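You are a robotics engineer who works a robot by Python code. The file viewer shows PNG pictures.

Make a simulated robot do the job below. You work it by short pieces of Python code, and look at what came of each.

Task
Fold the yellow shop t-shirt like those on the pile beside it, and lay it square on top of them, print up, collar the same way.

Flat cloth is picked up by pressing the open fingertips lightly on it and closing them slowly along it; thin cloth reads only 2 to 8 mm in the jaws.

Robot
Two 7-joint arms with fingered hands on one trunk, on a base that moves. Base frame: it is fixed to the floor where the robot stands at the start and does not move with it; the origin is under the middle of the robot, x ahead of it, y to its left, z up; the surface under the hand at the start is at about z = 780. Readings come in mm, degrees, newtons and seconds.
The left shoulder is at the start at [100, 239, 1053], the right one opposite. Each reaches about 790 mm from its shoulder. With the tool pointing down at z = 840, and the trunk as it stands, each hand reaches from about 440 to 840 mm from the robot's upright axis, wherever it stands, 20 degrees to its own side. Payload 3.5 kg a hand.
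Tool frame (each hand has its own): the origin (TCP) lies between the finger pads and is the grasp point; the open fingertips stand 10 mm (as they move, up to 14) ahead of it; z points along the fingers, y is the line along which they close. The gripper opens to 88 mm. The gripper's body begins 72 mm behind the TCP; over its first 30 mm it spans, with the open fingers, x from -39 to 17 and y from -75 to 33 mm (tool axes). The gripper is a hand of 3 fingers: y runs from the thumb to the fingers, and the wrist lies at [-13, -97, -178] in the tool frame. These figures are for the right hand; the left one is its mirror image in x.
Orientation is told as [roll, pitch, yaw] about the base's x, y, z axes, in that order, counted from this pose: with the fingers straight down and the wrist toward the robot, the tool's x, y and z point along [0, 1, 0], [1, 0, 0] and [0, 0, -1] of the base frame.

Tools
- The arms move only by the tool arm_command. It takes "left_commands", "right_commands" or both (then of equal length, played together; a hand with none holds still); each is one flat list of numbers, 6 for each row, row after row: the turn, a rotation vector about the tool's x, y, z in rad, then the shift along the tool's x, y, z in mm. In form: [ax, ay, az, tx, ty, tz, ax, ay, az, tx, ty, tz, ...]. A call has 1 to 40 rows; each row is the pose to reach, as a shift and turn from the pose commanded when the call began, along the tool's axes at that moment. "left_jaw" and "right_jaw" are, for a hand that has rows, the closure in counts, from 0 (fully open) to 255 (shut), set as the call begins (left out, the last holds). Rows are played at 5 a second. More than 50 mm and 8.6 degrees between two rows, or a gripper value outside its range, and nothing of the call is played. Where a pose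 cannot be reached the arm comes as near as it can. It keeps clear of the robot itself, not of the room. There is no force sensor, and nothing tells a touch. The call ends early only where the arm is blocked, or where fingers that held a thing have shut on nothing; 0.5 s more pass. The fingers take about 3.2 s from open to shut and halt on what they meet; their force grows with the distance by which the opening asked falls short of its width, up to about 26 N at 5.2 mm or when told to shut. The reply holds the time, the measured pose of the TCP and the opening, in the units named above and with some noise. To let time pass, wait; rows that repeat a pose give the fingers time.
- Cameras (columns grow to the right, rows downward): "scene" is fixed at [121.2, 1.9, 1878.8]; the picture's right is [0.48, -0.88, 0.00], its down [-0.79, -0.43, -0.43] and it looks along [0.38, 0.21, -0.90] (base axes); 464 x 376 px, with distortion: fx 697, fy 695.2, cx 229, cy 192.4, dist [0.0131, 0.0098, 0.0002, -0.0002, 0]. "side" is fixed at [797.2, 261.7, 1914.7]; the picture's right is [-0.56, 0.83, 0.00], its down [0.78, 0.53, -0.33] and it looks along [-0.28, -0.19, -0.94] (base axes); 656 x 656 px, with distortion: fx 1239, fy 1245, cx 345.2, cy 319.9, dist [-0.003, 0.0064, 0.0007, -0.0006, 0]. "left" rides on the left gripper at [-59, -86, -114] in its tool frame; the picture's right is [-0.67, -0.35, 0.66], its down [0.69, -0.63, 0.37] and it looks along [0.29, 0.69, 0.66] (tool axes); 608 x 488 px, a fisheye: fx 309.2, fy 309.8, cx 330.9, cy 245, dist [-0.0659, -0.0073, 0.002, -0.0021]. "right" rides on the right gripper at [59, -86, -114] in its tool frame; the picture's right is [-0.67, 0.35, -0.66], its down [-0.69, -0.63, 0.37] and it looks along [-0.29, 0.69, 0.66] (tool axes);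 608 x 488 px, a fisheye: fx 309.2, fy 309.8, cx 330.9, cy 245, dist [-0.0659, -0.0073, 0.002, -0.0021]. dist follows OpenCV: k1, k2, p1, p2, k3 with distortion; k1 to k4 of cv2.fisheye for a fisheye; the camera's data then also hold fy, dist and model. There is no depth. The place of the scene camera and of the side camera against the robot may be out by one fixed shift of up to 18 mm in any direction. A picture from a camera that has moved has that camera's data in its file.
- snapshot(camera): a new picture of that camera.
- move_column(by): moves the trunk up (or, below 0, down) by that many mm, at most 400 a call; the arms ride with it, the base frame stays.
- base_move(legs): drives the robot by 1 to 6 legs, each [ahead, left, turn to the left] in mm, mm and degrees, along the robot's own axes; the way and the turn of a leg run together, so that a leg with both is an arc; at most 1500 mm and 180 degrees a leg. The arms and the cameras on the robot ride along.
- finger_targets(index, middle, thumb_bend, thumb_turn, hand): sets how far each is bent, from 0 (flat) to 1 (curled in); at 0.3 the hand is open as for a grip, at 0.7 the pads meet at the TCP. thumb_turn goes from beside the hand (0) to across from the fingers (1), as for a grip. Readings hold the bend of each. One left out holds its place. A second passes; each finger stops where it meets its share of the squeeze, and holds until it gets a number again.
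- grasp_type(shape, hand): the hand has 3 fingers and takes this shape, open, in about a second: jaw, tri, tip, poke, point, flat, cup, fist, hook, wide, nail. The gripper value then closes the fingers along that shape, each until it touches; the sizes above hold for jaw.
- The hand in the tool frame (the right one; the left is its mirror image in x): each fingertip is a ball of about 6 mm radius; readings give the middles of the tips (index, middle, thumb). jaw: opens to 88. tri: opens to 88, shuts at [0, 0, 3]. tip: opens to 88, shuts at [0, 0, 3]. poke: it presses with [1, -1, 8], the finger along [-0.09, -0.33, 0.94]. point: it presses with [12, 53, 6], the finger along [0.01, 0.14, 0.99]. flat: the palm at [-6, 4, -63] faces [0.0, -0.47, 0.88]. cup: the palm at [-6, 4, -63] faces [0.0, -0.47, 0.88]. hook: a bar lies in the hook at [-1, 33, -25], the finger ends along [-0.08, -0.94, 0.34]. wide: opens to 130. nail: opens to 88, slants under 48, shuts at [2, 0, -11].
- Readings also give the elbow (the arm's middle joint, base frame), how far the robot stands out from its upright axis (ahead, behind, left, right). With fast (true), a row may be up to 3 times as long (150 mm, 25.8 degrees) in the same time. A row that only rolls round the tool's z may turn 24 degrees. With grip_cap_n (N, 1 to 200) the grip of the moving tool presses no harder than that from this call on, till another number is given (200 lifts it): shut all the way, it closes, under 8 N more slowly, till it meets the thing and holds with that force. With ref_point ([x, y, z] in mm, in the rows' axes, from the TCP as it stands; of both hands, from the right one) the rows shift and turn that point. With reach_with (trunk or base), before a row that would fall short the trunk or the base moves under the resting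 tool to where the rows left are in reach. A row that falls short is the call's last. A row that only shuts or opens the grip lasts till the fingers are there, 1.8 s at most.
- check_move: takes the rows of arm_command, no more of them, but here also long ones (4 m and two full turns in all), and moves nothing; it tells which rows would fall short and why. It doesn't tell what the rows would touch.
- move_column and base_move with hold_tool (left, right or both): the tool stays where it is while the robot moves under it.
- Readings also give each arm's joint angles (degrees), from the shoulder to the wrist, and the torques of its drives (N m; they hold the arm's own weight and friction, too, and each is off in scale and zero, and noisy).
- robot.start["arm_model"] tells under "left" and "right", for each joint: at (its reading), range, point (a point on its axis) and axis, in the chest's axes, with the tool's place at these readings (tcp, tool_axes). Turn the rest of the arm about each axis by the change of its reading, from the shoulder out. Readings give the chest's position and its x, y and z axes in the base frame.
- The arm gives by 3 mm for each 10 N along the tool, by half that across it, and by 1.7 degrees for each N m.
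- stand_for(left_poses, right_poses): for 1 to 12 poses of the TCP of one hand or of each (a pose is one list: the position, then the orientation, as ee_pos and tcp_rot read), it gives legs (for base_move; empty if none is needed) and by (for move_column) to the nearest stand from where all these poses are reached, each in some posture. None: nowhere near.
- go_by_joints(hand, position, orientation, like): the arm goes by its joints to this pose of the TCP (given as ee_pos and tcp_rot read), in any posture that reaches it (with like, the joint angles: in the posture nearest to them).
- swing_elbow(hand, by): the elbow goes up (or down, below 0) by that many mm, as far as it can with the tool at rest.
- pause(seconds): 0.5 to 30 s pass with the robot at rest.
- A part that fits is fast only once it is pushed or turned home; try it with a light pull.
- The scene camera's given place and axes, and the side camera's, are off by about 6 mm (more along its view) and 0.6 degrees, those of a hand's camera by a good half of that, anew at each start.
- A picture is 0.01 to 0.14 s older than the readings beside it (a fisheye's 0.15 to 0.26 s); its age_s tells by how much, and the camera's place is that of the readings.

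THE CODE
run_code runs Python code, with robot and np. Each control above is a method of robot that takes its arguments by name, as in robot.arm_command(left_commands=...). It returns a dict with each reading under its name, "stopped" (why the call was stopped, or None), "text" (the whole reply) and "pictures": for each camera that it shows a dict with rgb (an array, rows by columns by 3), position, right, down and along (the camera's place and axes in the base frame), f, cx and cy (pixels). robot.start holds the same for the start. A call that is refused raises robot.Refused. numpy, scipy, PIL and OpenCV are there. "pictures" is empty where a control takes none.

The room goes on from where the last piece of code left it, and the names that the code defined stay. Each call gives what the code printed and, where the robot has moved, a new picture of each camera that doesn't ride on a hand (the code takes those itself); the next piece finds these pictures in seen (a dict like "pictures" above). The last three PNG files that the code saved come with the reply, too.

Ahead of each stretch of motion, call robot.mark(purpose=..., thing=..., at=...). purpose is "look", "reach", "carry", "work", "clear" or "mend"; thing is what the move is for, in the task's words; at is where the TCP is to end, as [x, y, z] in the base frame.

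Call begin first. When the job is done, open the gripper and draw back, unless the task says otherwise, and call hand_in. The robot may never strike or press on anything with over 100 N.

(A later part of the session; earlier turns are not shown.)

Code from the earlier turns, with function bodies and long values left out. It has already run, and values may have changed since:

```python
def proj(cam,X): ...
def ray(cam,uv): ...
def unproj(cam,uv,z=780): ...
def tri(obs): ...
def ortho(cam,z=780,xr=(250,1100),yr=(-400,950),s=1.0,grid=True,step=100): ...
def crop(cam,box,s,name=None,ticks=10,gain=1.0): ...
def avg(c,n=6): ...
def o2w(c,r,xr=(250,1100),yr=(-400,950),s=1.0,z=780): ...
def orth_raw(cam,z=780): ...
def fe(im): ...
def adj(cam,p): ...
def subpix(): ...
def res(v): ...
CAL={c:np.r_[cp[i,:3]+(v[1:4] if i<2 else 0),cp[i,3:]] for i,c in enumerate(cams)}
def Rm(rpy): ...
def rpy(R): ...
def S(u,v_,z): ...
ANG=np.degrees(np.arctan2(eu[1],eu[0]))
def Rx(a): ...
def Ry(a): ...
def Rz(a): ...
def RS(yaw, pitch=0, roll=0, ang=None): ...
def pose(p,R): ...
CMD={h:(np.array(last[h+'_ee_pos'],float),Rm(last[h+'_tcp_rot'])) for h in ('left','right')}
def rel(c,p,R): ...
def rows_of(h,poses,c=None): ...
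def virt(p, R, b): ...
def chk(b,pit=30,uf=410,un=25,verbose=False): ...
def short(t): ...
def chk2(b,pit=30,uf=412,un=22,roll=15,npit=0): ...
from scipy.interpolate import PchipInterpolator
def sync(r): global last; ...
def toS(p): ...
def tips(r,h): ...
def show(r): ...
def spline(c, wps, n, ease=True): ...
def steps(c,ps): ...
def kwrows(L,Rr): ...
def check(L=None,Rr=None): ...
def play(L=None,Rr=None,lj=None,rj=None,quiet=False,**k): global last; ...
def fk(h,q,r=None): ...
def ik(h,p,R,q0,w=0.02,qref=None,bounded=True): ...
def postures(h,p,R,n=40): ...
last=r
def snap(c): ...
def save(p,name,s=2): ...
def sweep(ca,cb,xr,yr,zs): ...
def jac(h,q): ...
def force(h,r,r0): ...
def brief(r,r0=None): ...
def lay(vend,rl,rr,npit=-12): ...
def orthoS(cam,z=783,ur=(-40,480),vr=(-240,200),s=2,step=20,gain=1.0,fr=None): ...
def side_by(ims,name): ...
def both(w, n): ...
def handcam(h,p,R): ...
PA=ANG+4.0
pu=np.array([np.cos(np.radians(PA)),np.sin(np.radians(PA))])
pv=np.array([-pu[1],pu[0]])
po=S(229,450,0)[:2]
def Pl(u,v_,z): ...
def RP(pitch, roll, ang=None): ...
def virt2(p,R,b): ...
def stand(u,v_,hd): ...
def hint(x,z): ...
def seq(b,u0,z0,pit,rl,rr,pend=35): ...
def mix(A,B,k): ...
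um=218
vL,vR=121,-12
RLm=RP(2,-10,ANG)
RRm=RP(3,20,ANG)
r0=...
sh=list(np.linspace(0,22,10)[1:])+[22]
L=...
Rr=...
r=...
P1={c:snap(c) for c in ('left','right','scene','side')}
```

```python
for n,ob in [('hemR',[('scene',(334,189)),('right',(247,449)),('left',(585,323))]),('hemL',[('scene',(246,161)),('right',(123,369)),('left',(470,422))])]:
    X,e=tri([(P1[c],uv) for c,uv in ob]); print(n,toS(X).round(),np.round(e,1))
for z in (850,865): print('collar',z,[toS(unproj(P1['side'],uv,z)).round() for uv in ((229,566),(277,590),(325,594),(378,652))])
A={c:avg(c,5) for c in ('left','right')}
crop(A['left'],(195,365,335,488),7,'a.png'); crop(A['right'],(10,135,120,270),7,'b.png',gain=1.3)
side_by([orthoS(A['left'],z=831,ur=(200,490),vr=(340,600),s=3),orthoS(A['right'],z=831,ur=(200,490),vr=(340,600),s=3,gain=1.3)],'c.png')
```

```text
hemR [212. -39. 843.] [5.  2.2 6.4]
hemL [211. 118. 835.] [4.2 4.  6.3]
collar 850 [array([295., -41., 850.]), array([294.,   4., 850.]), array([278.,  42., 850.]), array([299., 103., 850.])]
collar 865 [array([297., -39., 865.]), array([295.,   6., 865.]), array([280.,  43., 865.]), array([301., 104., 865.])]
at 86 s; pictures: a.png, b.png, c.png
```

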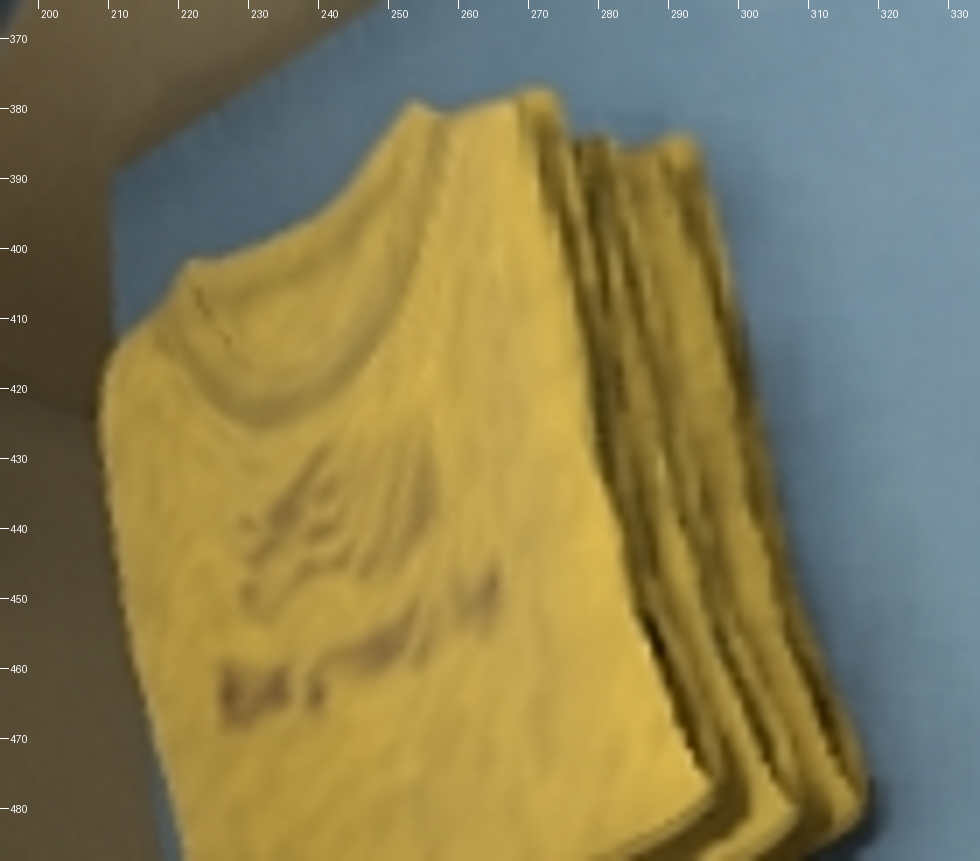

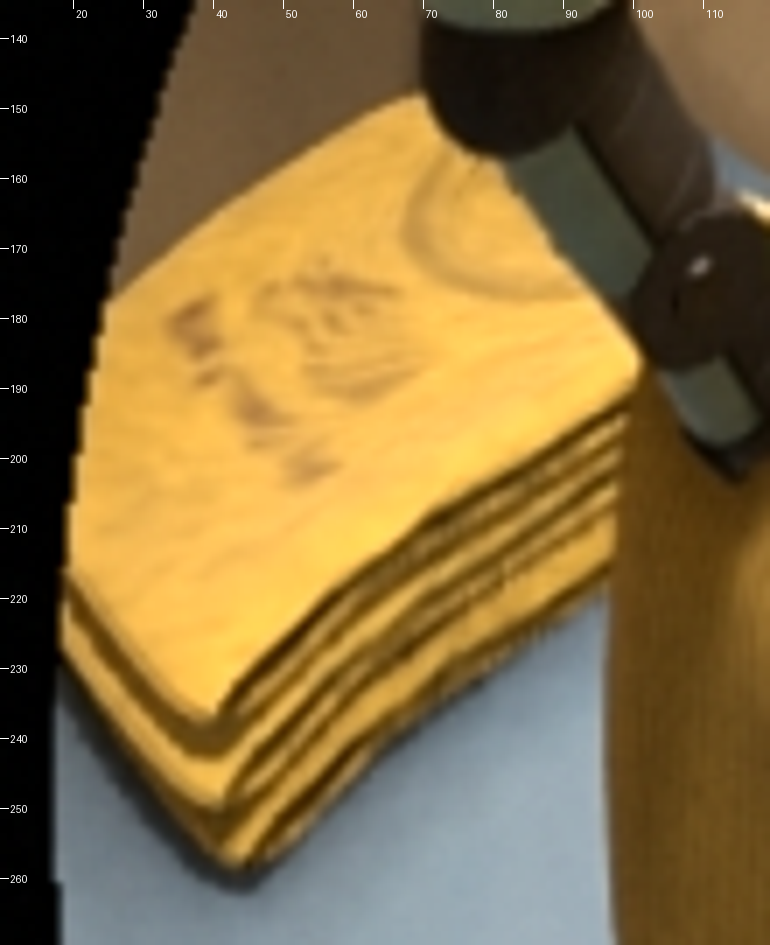

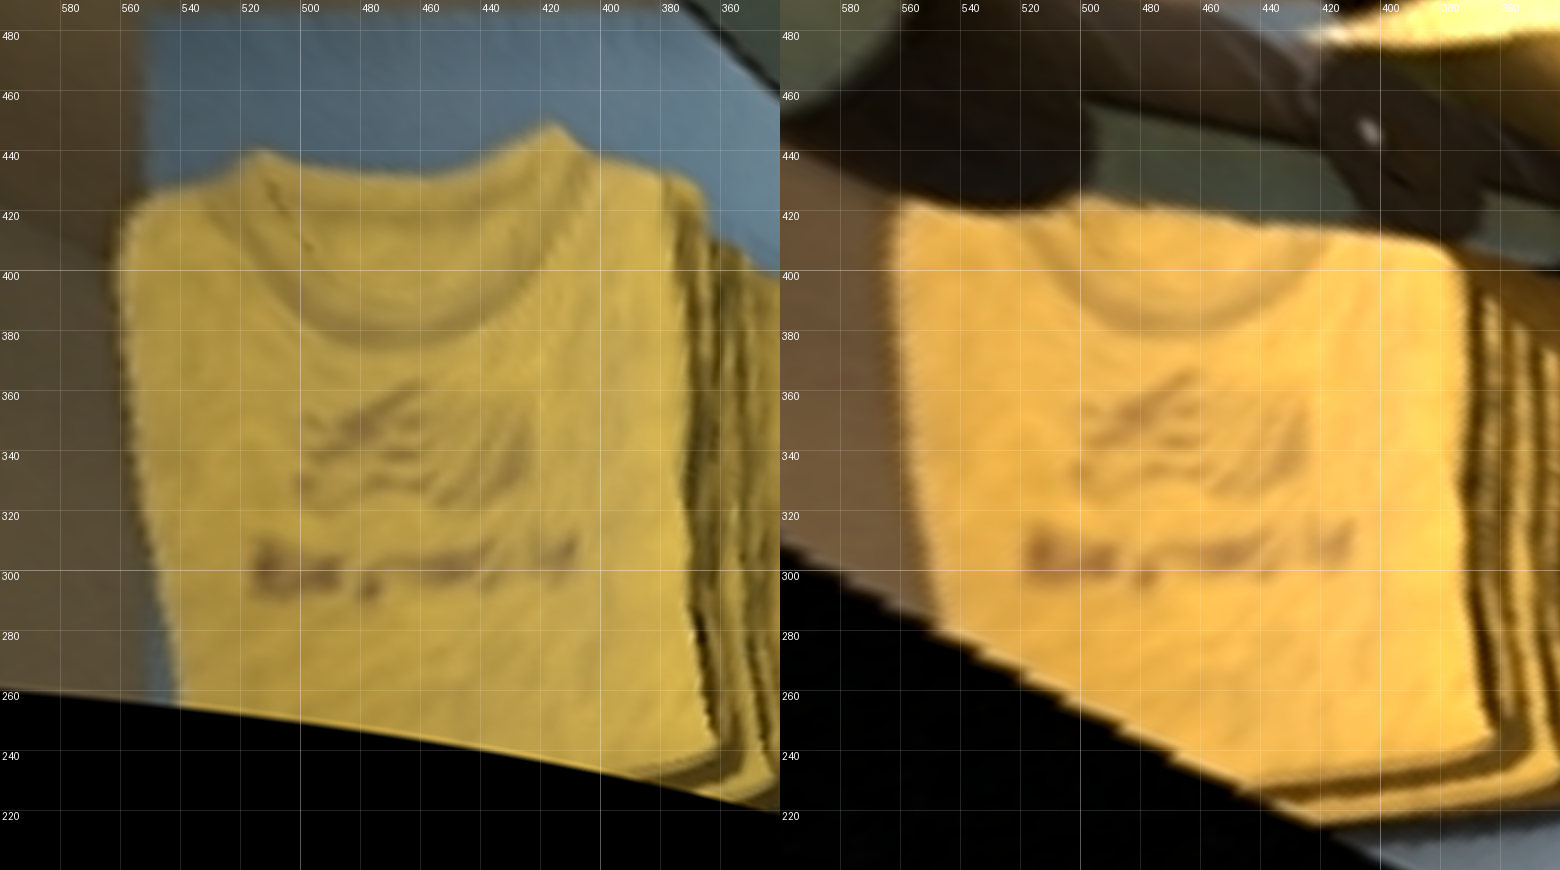

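```python
A['scene']=adj(avg('scene',5),CAL['scene']); A['side']=adj(avg('side',3),CAL['side'])
crop(A['scene'],(225,130,355,200),9,'a.png',gain=2); crop(A['right'],(100,330,280,460),6,'b.png',gain=1.6); crop(A['left'],(430,290,600,435),6,'c.png',gain=1.4)
```

```text
at 86 s; pictures: a.png, b.png, c.png
```

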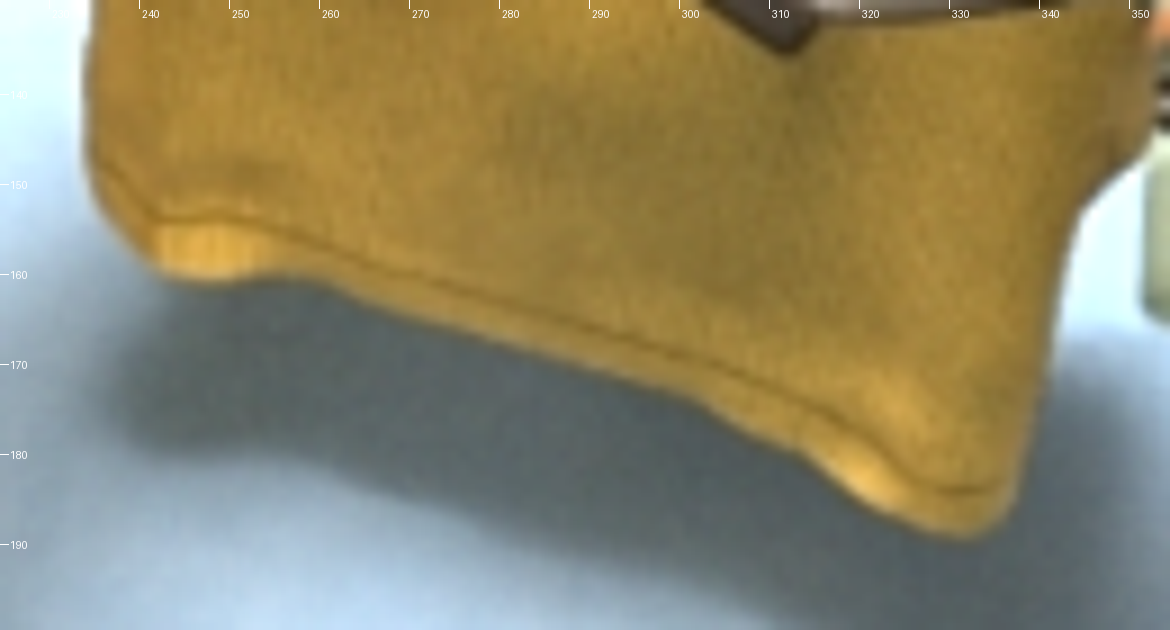

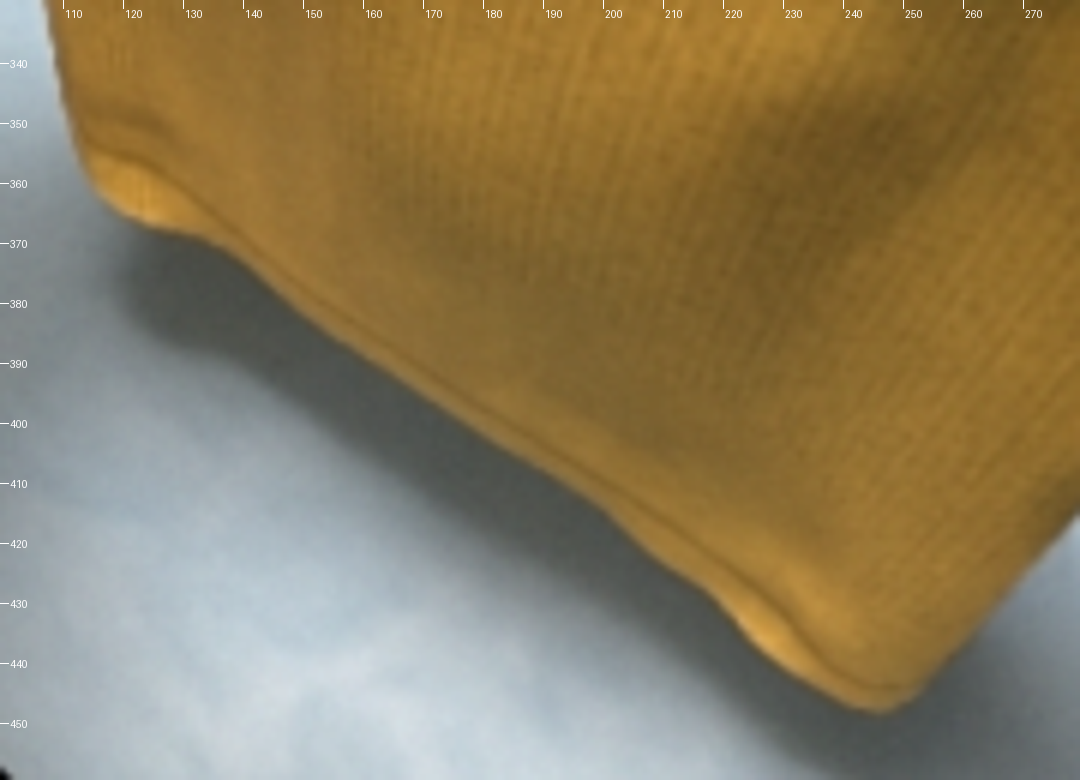

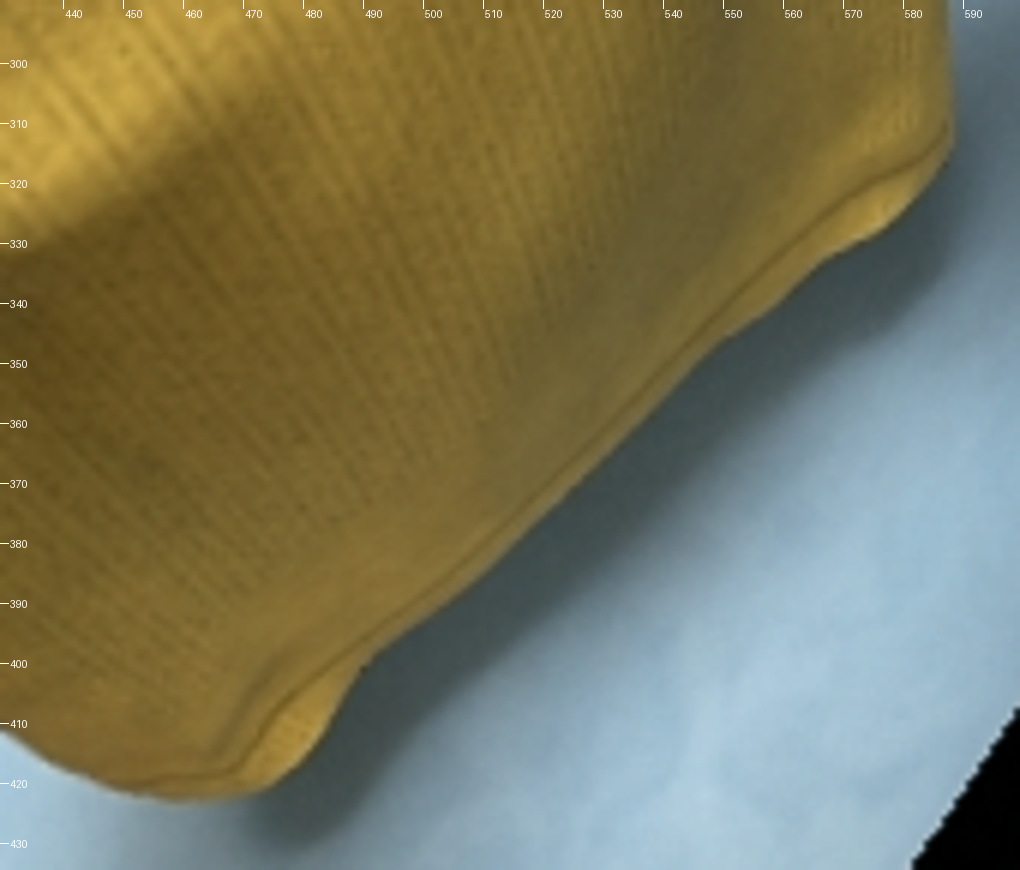

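```python
for n,ob in [('bumpL',[('scene',(247,160.5)),('right',(123,366.5)),('left',(479,417))]),('bumpR',[('scene',(321,186)),('right',(227,439)),('left',(576,328))]),('kink',[('scene',(301,173.5)),('right',(198,413)),('left',(549,346))])]:
    X,e=tri([(A[c],uv) for c,uv in ob]); print(n,toS(X).round(),np.round(e,1))
b=stand(-325,122,17)
x,y,hd=last['robot x, y, heading']; d=Rz(-hd)@np.array([b[0]-x,b[1]-y,0]); turn=b[2]-hd
print('target',np.round(b,1),'chord',d.round(1),'turn',turn)
# arc: body-frame constant velocity that ends at the chord
th=np.radians(turn); M=np.array([[np.sin(th),-(1-np.cos(th))],[1-np.cos(th),np.sin(th)]])/th
leg_arc=np.linalg.solve(M,d[:2]); print('as arc',leg_arc.round(1))
for name,lg in (('chord',d[:2]),('arc',leg_arc)):
    print(name,'if way is in start axes',toS(np.r_[np.array([x,y])+(Rz(hd)[:2,:2]@lg),0]).round(),'if in turning axes',toS(np.r_[np.array([x,y])+(Rz(hd)[:2,:2]@M@lg),0]).round())
```

```text
bumpL [207. 111. 852.] [1.  1.6 2.2]
bumpR [209. -18. 853.] [0.6 0.8 0.2]
kink [215.  18. 861.] [0.8 0.8 0.7]
target [ 72.2 182.7  23.7] chord [-25.7 117.6   0. ] turn 23.869472603320354
as arc [ -0.9 121.2]
chord if way is in start axes [-325.  122.    0.] if in turning axes [-349.  116.    0.]
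arc if way is in start axes [-300.  123.    0.] if in turning axes [-325.  122.    0.]
at 86 s; pictures: none, as the robot has not moved
```

```python
robot.mark(purpose='carry',thing='yellow t-shirt, to the pile',at=[float(x) for x in S(175,335,1055)])
r=robot.base_move(legs=[[-7,121,23.8]]); sync(r); show(r); print(toS(np.r_[r['robot x, y, heading'][:2],0]).round(),r['robot x, y, heading'][2]-ANG)
P1={c:snap(c) for c in ('left','right','scene','side')}
save(P1['left'],'a.png'); save(P1['right'],'b.png')
```

```text
t 88.4 stopped None base [63.0, 183.6, 23.9] chest [112.0, 200.1, 1061.6]
left pos [486.9, 565.7, 1054.7] S [ 131.4  454.3 1054.7] err [0. 0. 0.] rot [-9.8, -11.7, 30.3] w 0.0 elbow [148.0, 724.0, 1127.0]
   q [94.0, 77.6, -48.0, 124.3, 97.1, -101.1, 109.4] tau [9.96, 3.55, 4.5, -1.01, -0.55, -0.06, 0.14]
   tips [[-5.2, 0.5, 3.4], [10.2, 0.7, 4.4], [1.3, -13.0, 3.1]] z [1052.4 1048.9 1048.9] bend [0.71, 0.71, 0.65, 1.0]
right pos [555.0, 449.9, 1054.7] S [ 185.6  331.3 1054.7] err [0. 0. 0.] rot [19.9, -11.9, 30.6] w 0.0 elbow [557.0, 64.0, 1093.0]
   q [100.5, 39.8, -50.7, 106.3, 83.9, -99.5, 112.6] tau [14.02, 3.95, 5.49, -0.46, -0.44, 0.02, -0.03]
   tips [[6.2, 2.8, 4.1], [-6.5, 5.6, 2.9], [2.2, -13.8, 3.0]] z [1053.6 1051.  1049.8] bend [0.7, 0.7, 0.66, 1.0]
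[-334.  124.    0.] 17.230527396679644
at 90 s; pictures: scene, side, a.png, b.png
```

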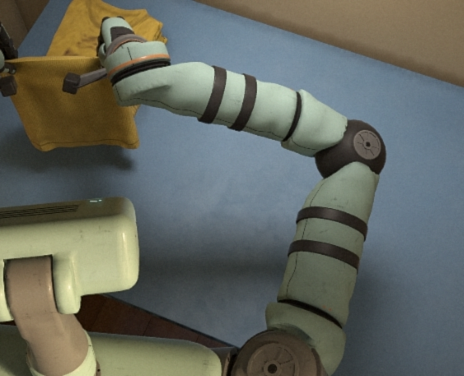

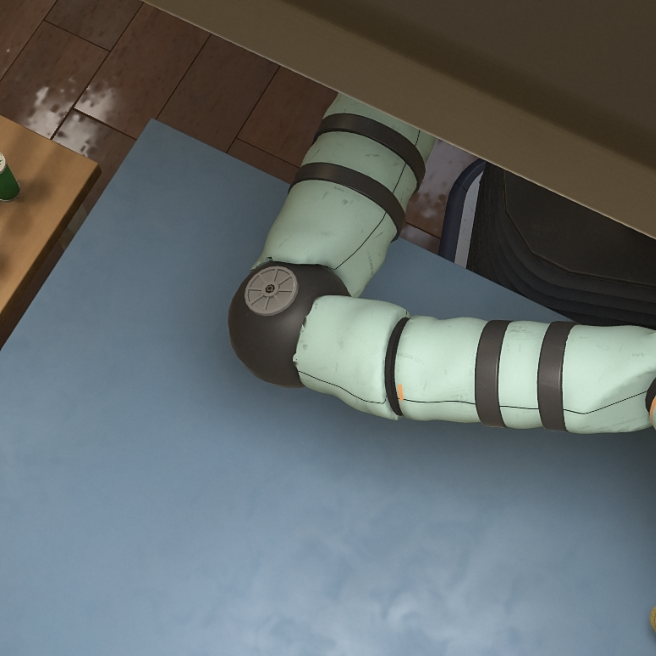

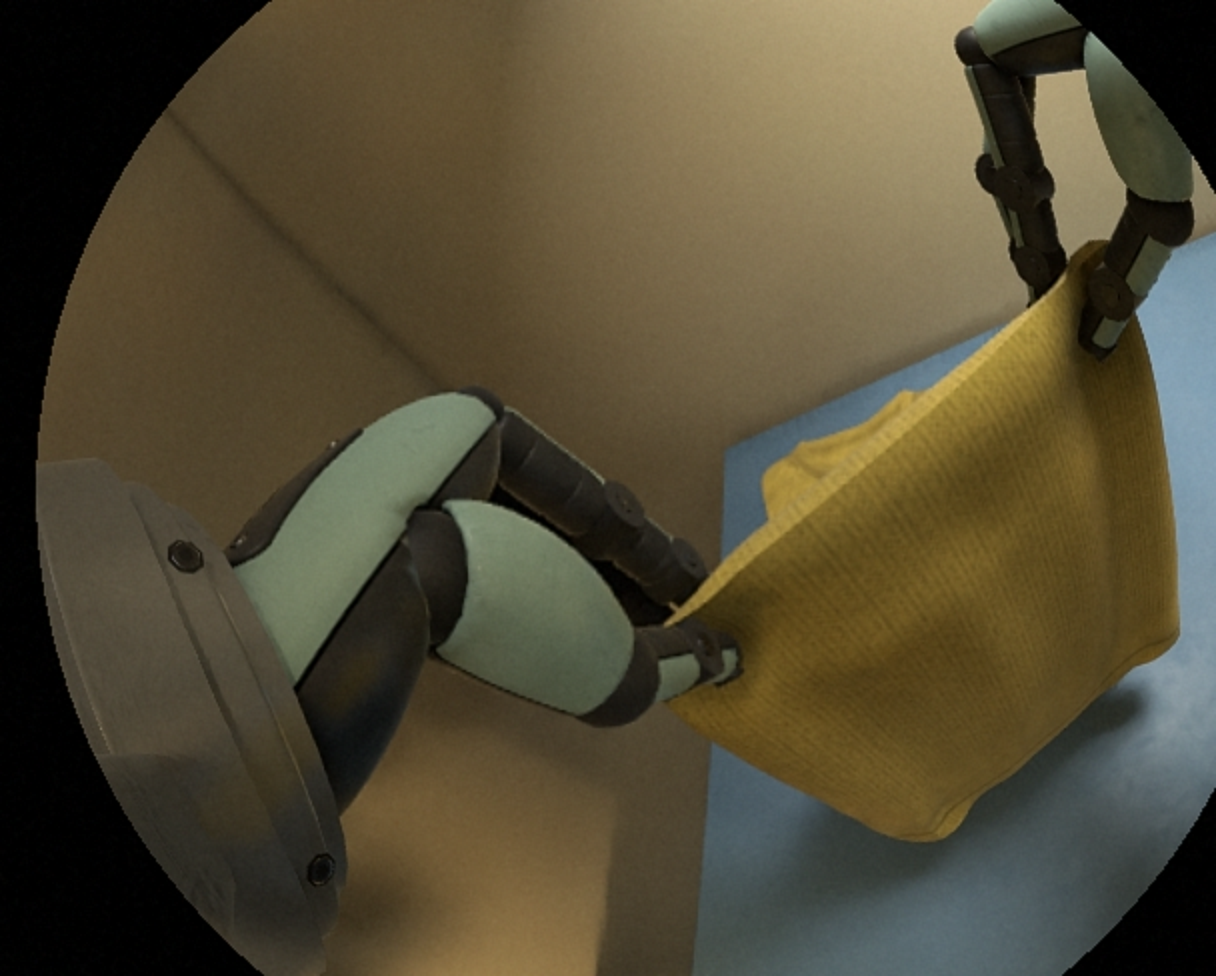

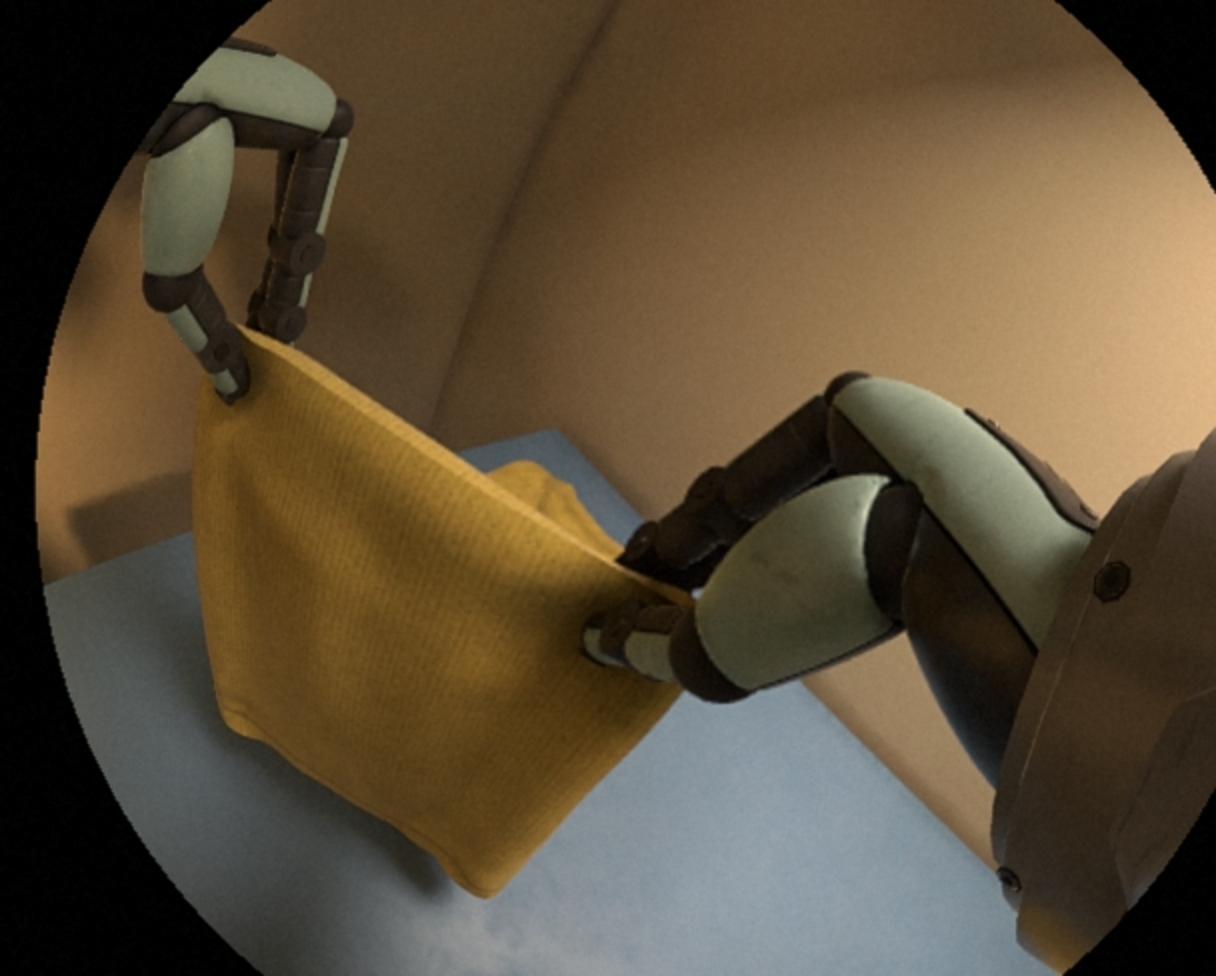

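```python
def toP(p): p=np.asarray(p); return np.array([(p[:2]-po)@pu,(p[:2]-po)@pv,p[2]])
HALF=67.0
def state():
    a,b=CMD['left'][0],CMD['right'][0]; m=(a+b)/2; d=a-b
    return np.r_[toP(m),np.degrees(np.arctan2(d[1],d[0]))-90]
def pair(s):
    u_,v_,z,ang,pit=s; m=Pl(u_,v_,z); e=Rz(ang)@np.array([0,HALF,0])
    return (m+e,RP(pit,-10,ang)),(m-e,RP(pit,20,ang))
def ppath(s0,wps,n,ease=True):
    ts=np.r_[0,np.cumsum([w[5] for w in wps])]; ts/=ts[-1]
    f=PchipInterpolator(ts,np.array([s0]+[w[:5] for w in wps],float),axis=0); s=np.arange(1,n+1)/n
    if ease: s=0.45*s+0.55*(s*s*(3-2*s))
    ps=[pair(f(min(x,1))) for x in s]; return [p[0] for p in ps],[p[1] for p in ps]
def predict(h,ps,q=None,every=4):
    q=np.array(last[h+'_joint angles']) if q is None else q; out=[]
    for i,(p,R) in enumerate(ps):
        q,e=ik(h,p,R,q,w=0.02)
        if i%every==every-1 or i==len(ps)-1: pp=fk(h,q)[2]; out.append((tuple(toP(pp[3]).round().astype(int).tolist()),int(pp[5][2]),int(e)))
    print(h,out,q.round()); return q
s0=np.r_[state(),12]; print(s0.round(1))
L,Rr=ppath(s0,[(60,-15,1062,PA+6,28,1),(215,0,1046,PA,45,1)],24)
L2,R2=ppath([215,0,1046,PA,45],[(190,0,1012,PA,45,1),(110,0,935,PA,45,2),(22,0,862,PA,40,2.3)],16)
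check(L+L2,Rr+R2); predict('left',L+L2); predict('right',Rr+R2)
```

```text
[ -74.3  -52.1 1054.7   30.5   12. ]
Traceback (most recent call last):
  File "code54", line 22, in <module>
    L,Rr=ppath(s0,[(60,-15,1062,PA+6,28,1),(215,0,1046,PA,45,1)],24)
         ~~~~~^^^^^^^^^^^^^^^^^^^^^^^^^^^^^^^^^^^^^^^^^^^^^^^^^^^^^^
  File "code54", line 11, in ppath
    ts=np.r_[0,np.cumsum([w[5] for w in wps])]; ts/=ts[-1]
                                                ^^^^^^^^^^
numpy._core._exceptions._UFuncOutputCastingError: Cannot cast ufunc 'divide' output from dtype('float64') to dtype('int64') with casting rule 'same_kind'
at 90 s; pictures: none, as the robot has not moved
```

```python
def ppath(s0,wps,n,ease=True):
    ts=np.r_[0.,np.cumsum([w[5] for w in wps])]; ts=ts/ts[-1]
    f=PchipInterpolator(ts,np.array([list(s0)]+[list(w[:5]) for w in wps],float),axis=0); s=np.arange(1,n+1)/n
    if ease: s=0.45*s+0.55*(s*s*(3-2*s))
    ps=[pair(f(min(x,1))) for x in s]; return [p[0] for p in ps],[p[1] for p in ps]
L,Rr=ppath(s0,[(60,-15,1062,PA+6,28,1),(215,0,1046,PA,45,1)],24)
L2,R2=ppath([215,0,1046,PA,45],[(190,0,1012,PA,45,1),(110,0,935,PA,45,2),(22,0,862,PA,40,2.3)],16)
check(L+L2,Rr+R2); predict('left',L+L2); predict('right',Rr+R2)
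```

```text
steps (np.float64(24.4), np.float64(2.1)) (np.float64(24.4), np.float64(2.1))
every row is in reach
left [((-393, 229, 1109), 1198, 0), ((-378, 223, 1088), 1187, 0), ((-352, 207, 1066), 1169, 0), ((-320, 180, 1051), 1145, 0), ((-287, 142, 1047), 1119, 0), ((-258, 97, 1050), 1099, 0), ((-284, 132, 1013), 1063, 0), ((-342, 164, 938), 1001, 0), ((-400, 177, 891), 953, 0), ((-435, 185, 876), 932, 0)] [ 40.  47. -20. 100.  39. -34.  40.]
right [((-120, -482, 1089), 1188, 0), ((-121, -464, 1086), 1177, 0), ((-123, -445, 1083), 1160, 0), ((-127, -424, 1081), 1136, 0), ((-135, -396, 1080), 1111, 0), ((-148, -363, 1079), 1092, 0), ((-138, -389, 1054), 1056, 0), ((-136, -416, 1004), 994, 0), ((-148, -425, 958), 945, 0), ((-159, -427, 931), 924, 0)] [ 78.  18. -68.  87.  13. -94. 130.]
at 90 s; pictures: scene, side
```

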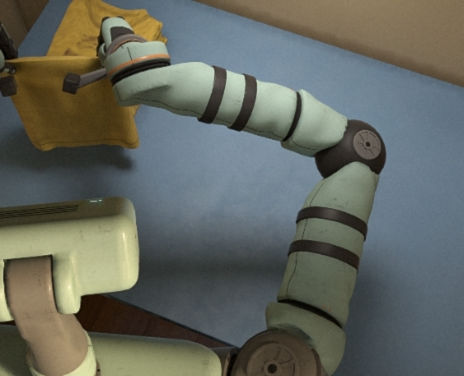

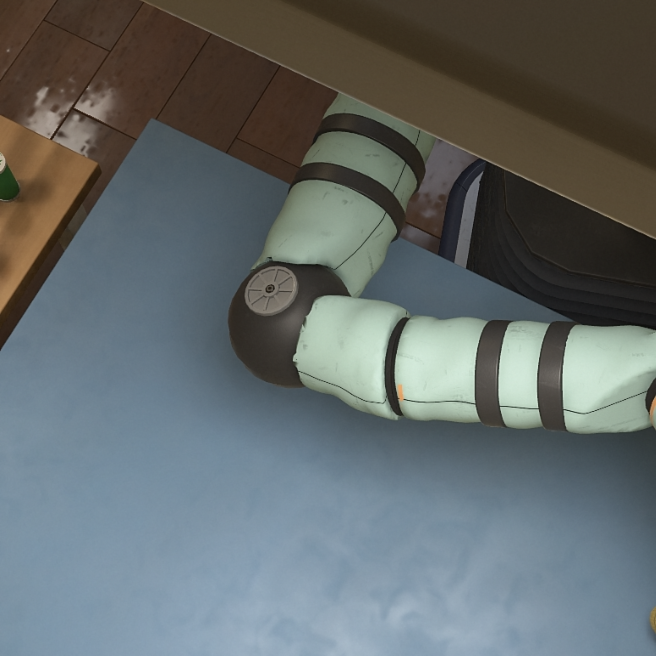

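```python
robot.mark(purpose='carry',thing='yellow t-shirt, over the far end of the pile',at=[float(x) for x in Rr[-1][0]])
r=play(L,Rr); sP=[215,0,1046,PA,45]
P1={c:snap(c) for c in ('left','right','scene')}
save(P1['left'],'a.png'); save(P1['right'],'b.png'); crop(P1['scene'],(0,0,240,180),5,'c.png',gain=1.4)
```

```text
t 96.2 stopped None base [63.1, 183.5, 23.8] chest [113.6, 200.9, 1060.7]
left pos [785.4, 679.8, 1046.3] S [ 441.1  532.9 1046.3] err [2.2 1.4 0.3] rot [-9.7, -45.1, 10.4] w 0.0 elbow [309.0, 624.0, 1050.0]
   q [92.2, 37.8, -41.2, 40.6, 82.2, -24.5, 1.1] tau [16.27, 6.59, 3.5, 2.47, 0.09, 0.51, 0.14]
   tips [[-4.4, 0.4, 3.0], [9.1, 1.8, 5.0], [0.0, -11.6, 3.2]] z [1045.  1043.  1035.9] bend [0.71, 0.71, 0.66, 1.0]
right pos [807.9, 547.4, 1046.5] S [ 448.1  398.8 1046.5] err [-0.1  0.6  0.5] rot [19.7, -45.2, 10.7] w 0.0 elbow [510.0, 182.0, 1076.0]
   q [105.7, 16.5, -66.4, 40.9, 21.7, -52.0, 104.9] tau [17.81, 5.41, 3.53, 0.13, -0.43, -0.04, 0.01]
   tips [[5.0, 2.9, 3.7], [-5.5, 5.3, 4.1], [0.4, -10.6, 2.7]] z [1047.3 1046.2 1037.3] bend [0.69, 0.69, 0.66, 1.0]
at 97 s; pictures: scene, side, a.png, b.png, c.png
```

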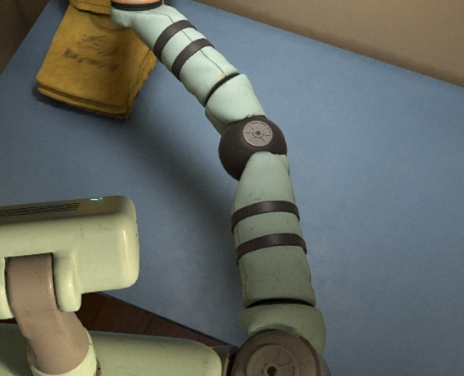

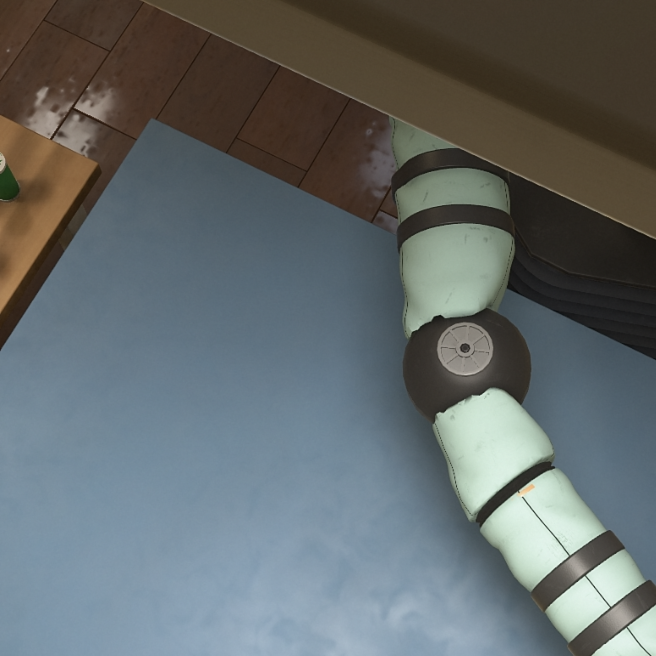

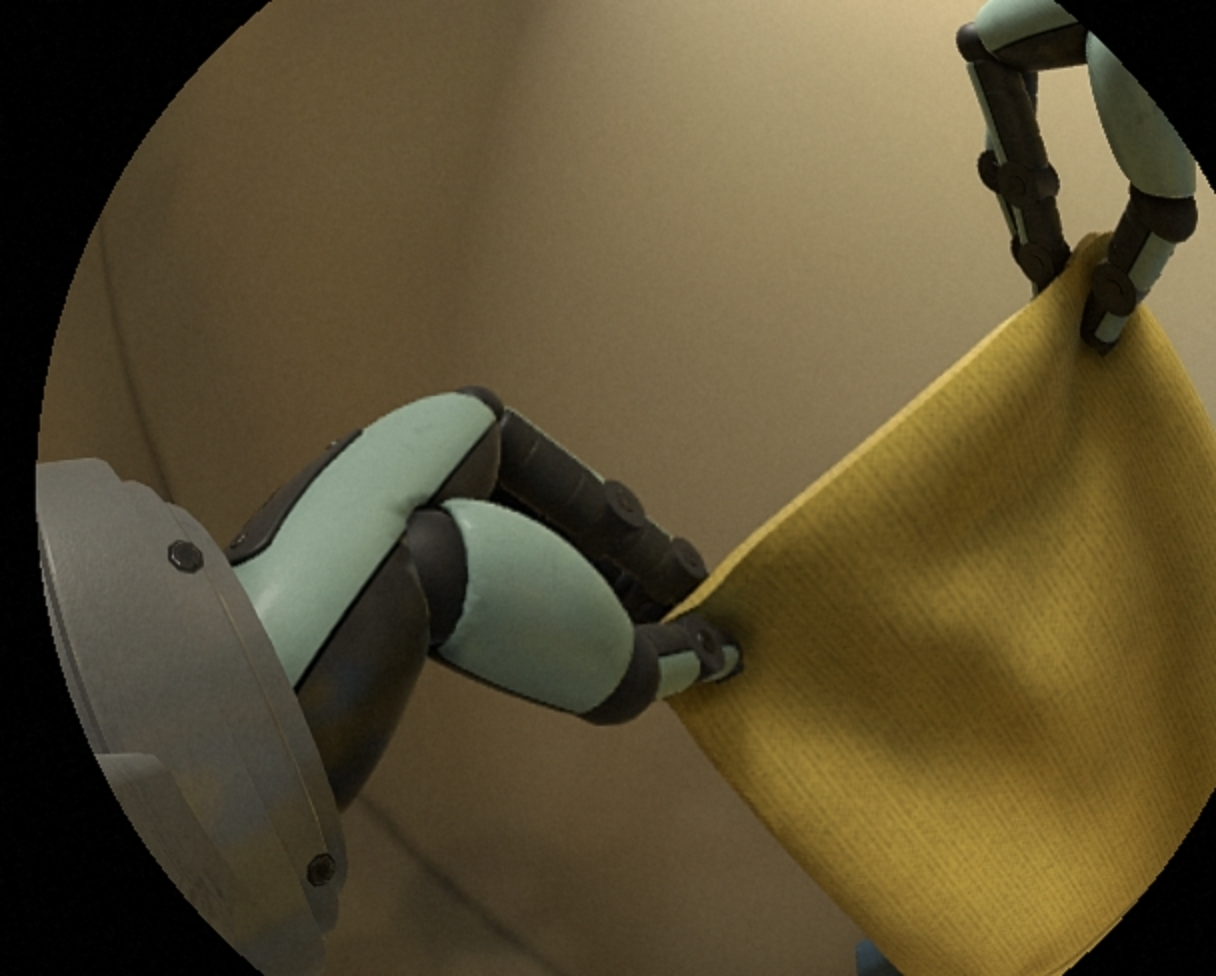

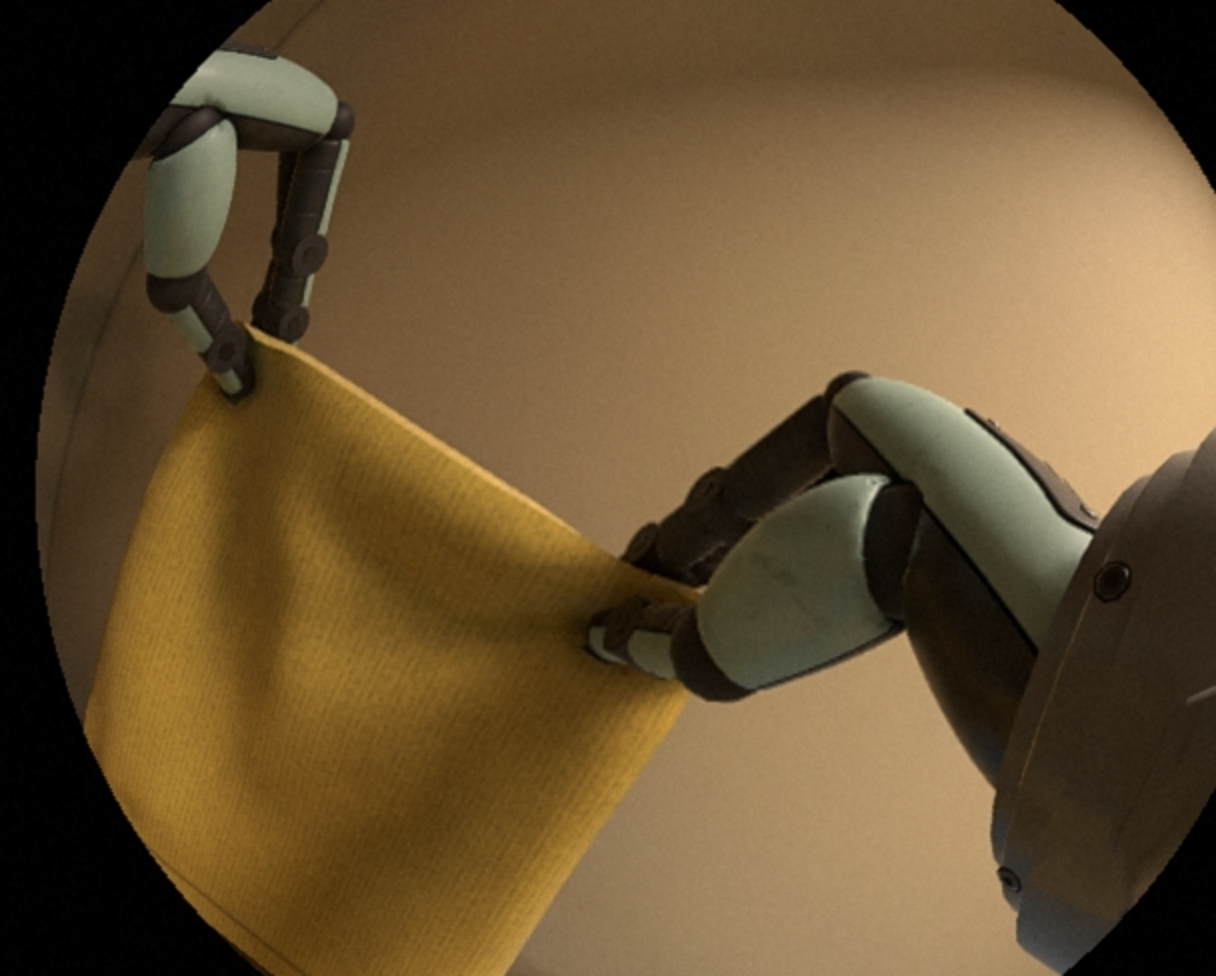

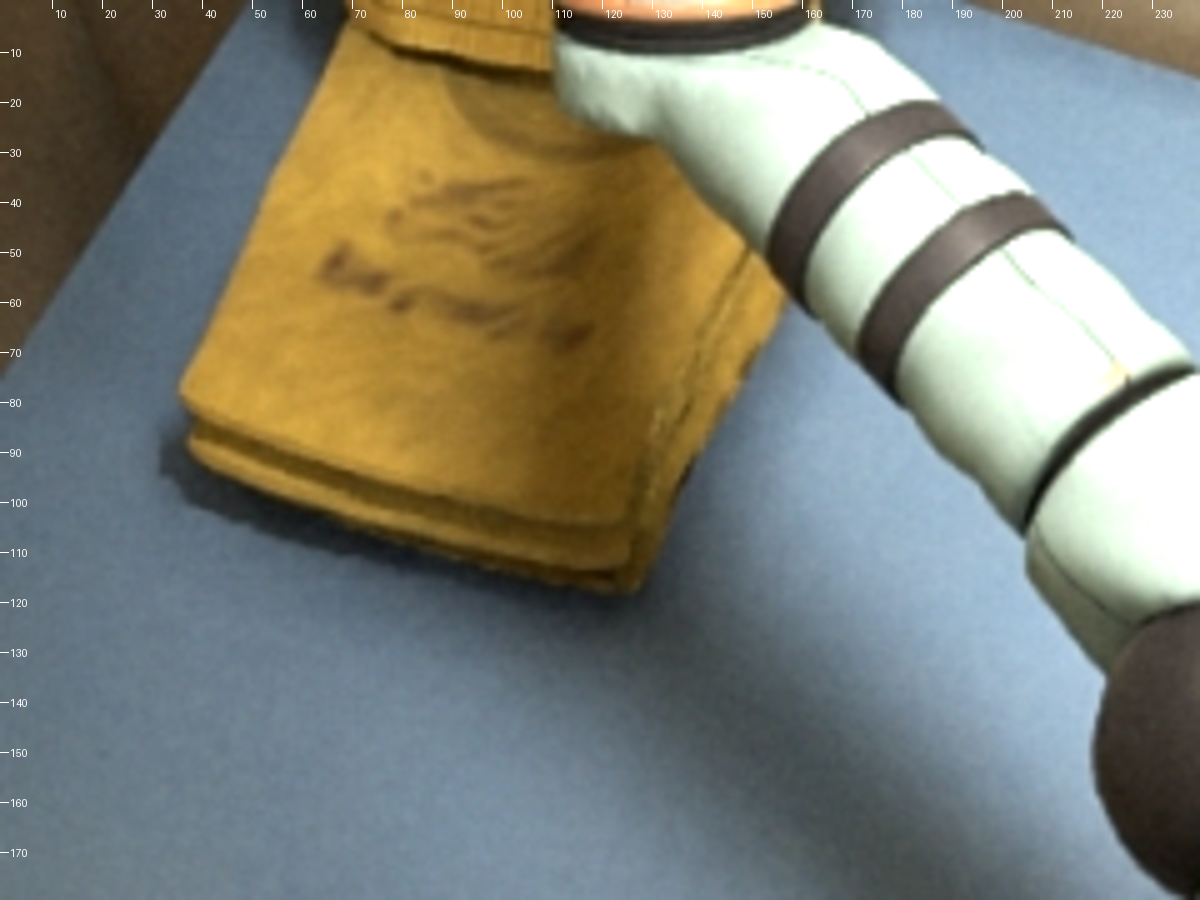

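```python
for z in (838,845,852,860): print(z,[toP(unproj(P1['scene'],uv,z)).round().tolist() for uv in ((69,3),(77,8),(92,11),(109,14))])
# hem stitch line seen by the hand cameras
for c,uvs in (('right',[(80,430),(110,457),(150,486)]),('left',[(530,480),(560,457)])):
    for z in (862,870): print(c,z,[toP(unproj(P1[c],uv,z)).round().tolist() for uv in uvs])
print('pile top outline',[toP(S(*p,831)).round().tolist() for p in ((232,535),(410,558),(243,362),(430,372),(226,450),(449,416),(440,514),(433,465))])
```

```text
838 [[182.0, 91.0, 838.0], [176.0, 72.0, 838.0], [178.0, 42.0, 838.0], [181.0, 9.0, 838.0]]
845 [[177.0, 87.0, 845.0], [171.0, 68.0, 845.0], [173.0, 38.0, 845.0], [176.0, 5.0, 845.0]]
852 [[172.0, 83.0, 852.0], [165.0, 64.0, 852.0], [168.0, 35.0, 852.0], [171.0, 2.0, 852.0]]
860 [[166.0, 79.0, 860.0], [160.0, 60.0, 860.0], [162.0, 31.0, 860.0], [165.0, -2.0, 860.0]]
right 862 [[178.0, 31.0, 862.0], [179.0, 1.0, 862.0], [180.0, -34.0, 862.0]]
right 870 [[173.0, 28.0, 870.0], [174.0, -1.0, 870.0], [176.0, -35.0, 870.0]]
left 862 [[179.0, 41.0, 862.0], [179.0, 15.0, 862.0]]
left 870 [[175.0, 41.0, 870.0], [175.0, 16.0, 870.0]]
pile top outline [[9.0, 85.0, 831.0], [188.0, 95.0, 831.0], [8.0, -89.0, 831.0], [195.0, -92.0, 831.0], [-3.0, 0.0, 831.0], [217.0, -49.0, 831.0], [215.0, 49.0, 831.0], [205.0, 1.0, 831.0]]
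at 97 s; pictures: none, as the robot has not moved
```

```python
for pit in (50,57,62):
    for u_ in (245,255,265):
        L,Rr=ppath(sP,[(u_,0,1046,PA,pit,1)],6)
        print(pit,u_,short(robot.check_move(**kwrows(L,Rr))['text']))
```

```text
50 245 left hand would fall short: row 5, 6 (row 5: the arm is stretched; short by 5.0 mm and 1.0 degrees; the last pose is in  || right hand would fall short: row 6 (row 6: the arm is stretched; short by 4.0 mm and 0.0 degrees; the last pose is in re
50 255 left hand would fall short: row 4, 5, 6 (row 4: the arm is stretched; short by 8.0 mm and 1.0 degrees; the last pose is  || right hand would fall short: row 4, 5, 6 (row 4: the arm is stretched; short by 4.0 mm and 0.0 degrees; the last pose is
50 265 left hand would fall short: row 3, 4, 5, 6 (row 3: the arm is stretched; short by 5.0 mm and 1.0 degrees; the last pose  || right hand would fall short: row 4, 5, 6 (row 4: the arm is stretched; short by 11.0 mm and 1.0 degrees; the last pose i
57 245 left hand would fall short: row 6 (row 6: the arm is stretched; short by 5.0 mm and 2.0 degrees; the last pose is in rea
57 255 left hand would fall short: row 4, 5, 6 (row 4: the arm is stretched; short by 5.0 mm and 2.0 degrees; the last pose is  || right hand would fall short: row 5, 6 (row 5: the arm is stretched; short by 8.0 mm and 2.0 degrees; the last pose is in
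57 265 left hand would fall short: row 3, 4, 5, 6 (row 3: the arm is stretched; short by 5.0 mm and 1.0 degrees; the last pose  || right hand would fall short: row 4, 5, 6 (row 4: the arm is stretched; short by 9.0 mm and 2.0 degrees; the last pose is
62 245 left hand would fall short: row 6 (row 6: the arm is stretched; short by 4.0 mm and 2.0 degrees; the last pose is in rea
62 255 left hand would fall short: row 4, 5, 6 (row 4: the arm is stretched; short by 4.0 mm and 2.0 degrees; the last pose is  || right hand would fall short: row 5, 6 (row 5: the arm is stretched; short by 8.0 mm and 3.0 degrees; the last pose is in
62 265 left hand would fall short: row 3, 4, 5, 6 (row 3: the arm is stretched; short by 5.0 mm and 2.0 degrees; the last pose  || right hand would fall short: row 4, 5, 6 (row 4: the arm is stretched; short by 8.0 mm and 3.0 degrees; the last pose is
at 97 s; pictures: scene, side
```

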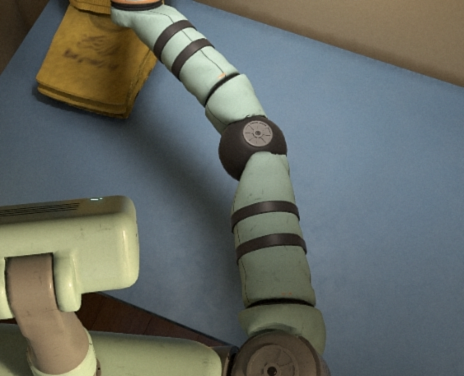

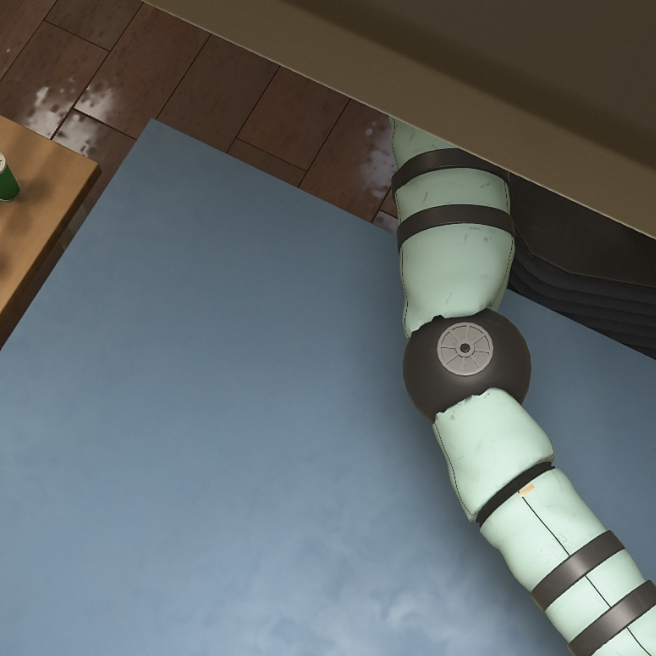

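```python
sd=adj(avg('side',4),CAL['side'])
orthoS(sd,z=797,ur=(-260,-20),vr=(-100,240),s=4,gain=2.5).save('a.png')
sc=adj(avg('scene',4),CAL['scene'])
orthoS(sc,z=797,ur=(-260,-20),vr=(-100,400),s=2,gain=2.5).save('b.png')
x,y,hd=last['robot x, y, heading']
print([toS(np.r_[np.array([x,y])+Rz(hd)[:2,:2]@np.array(p),0]).round() for p in ((198,-121),(155,-153),(198,121))])
```

```text
[array([-109.,   67.,    0.]), array([-141.,   23.,    0.]), array([-180.,  298.,    0.])]
at 97 s; pictures: a.png, b.png
```

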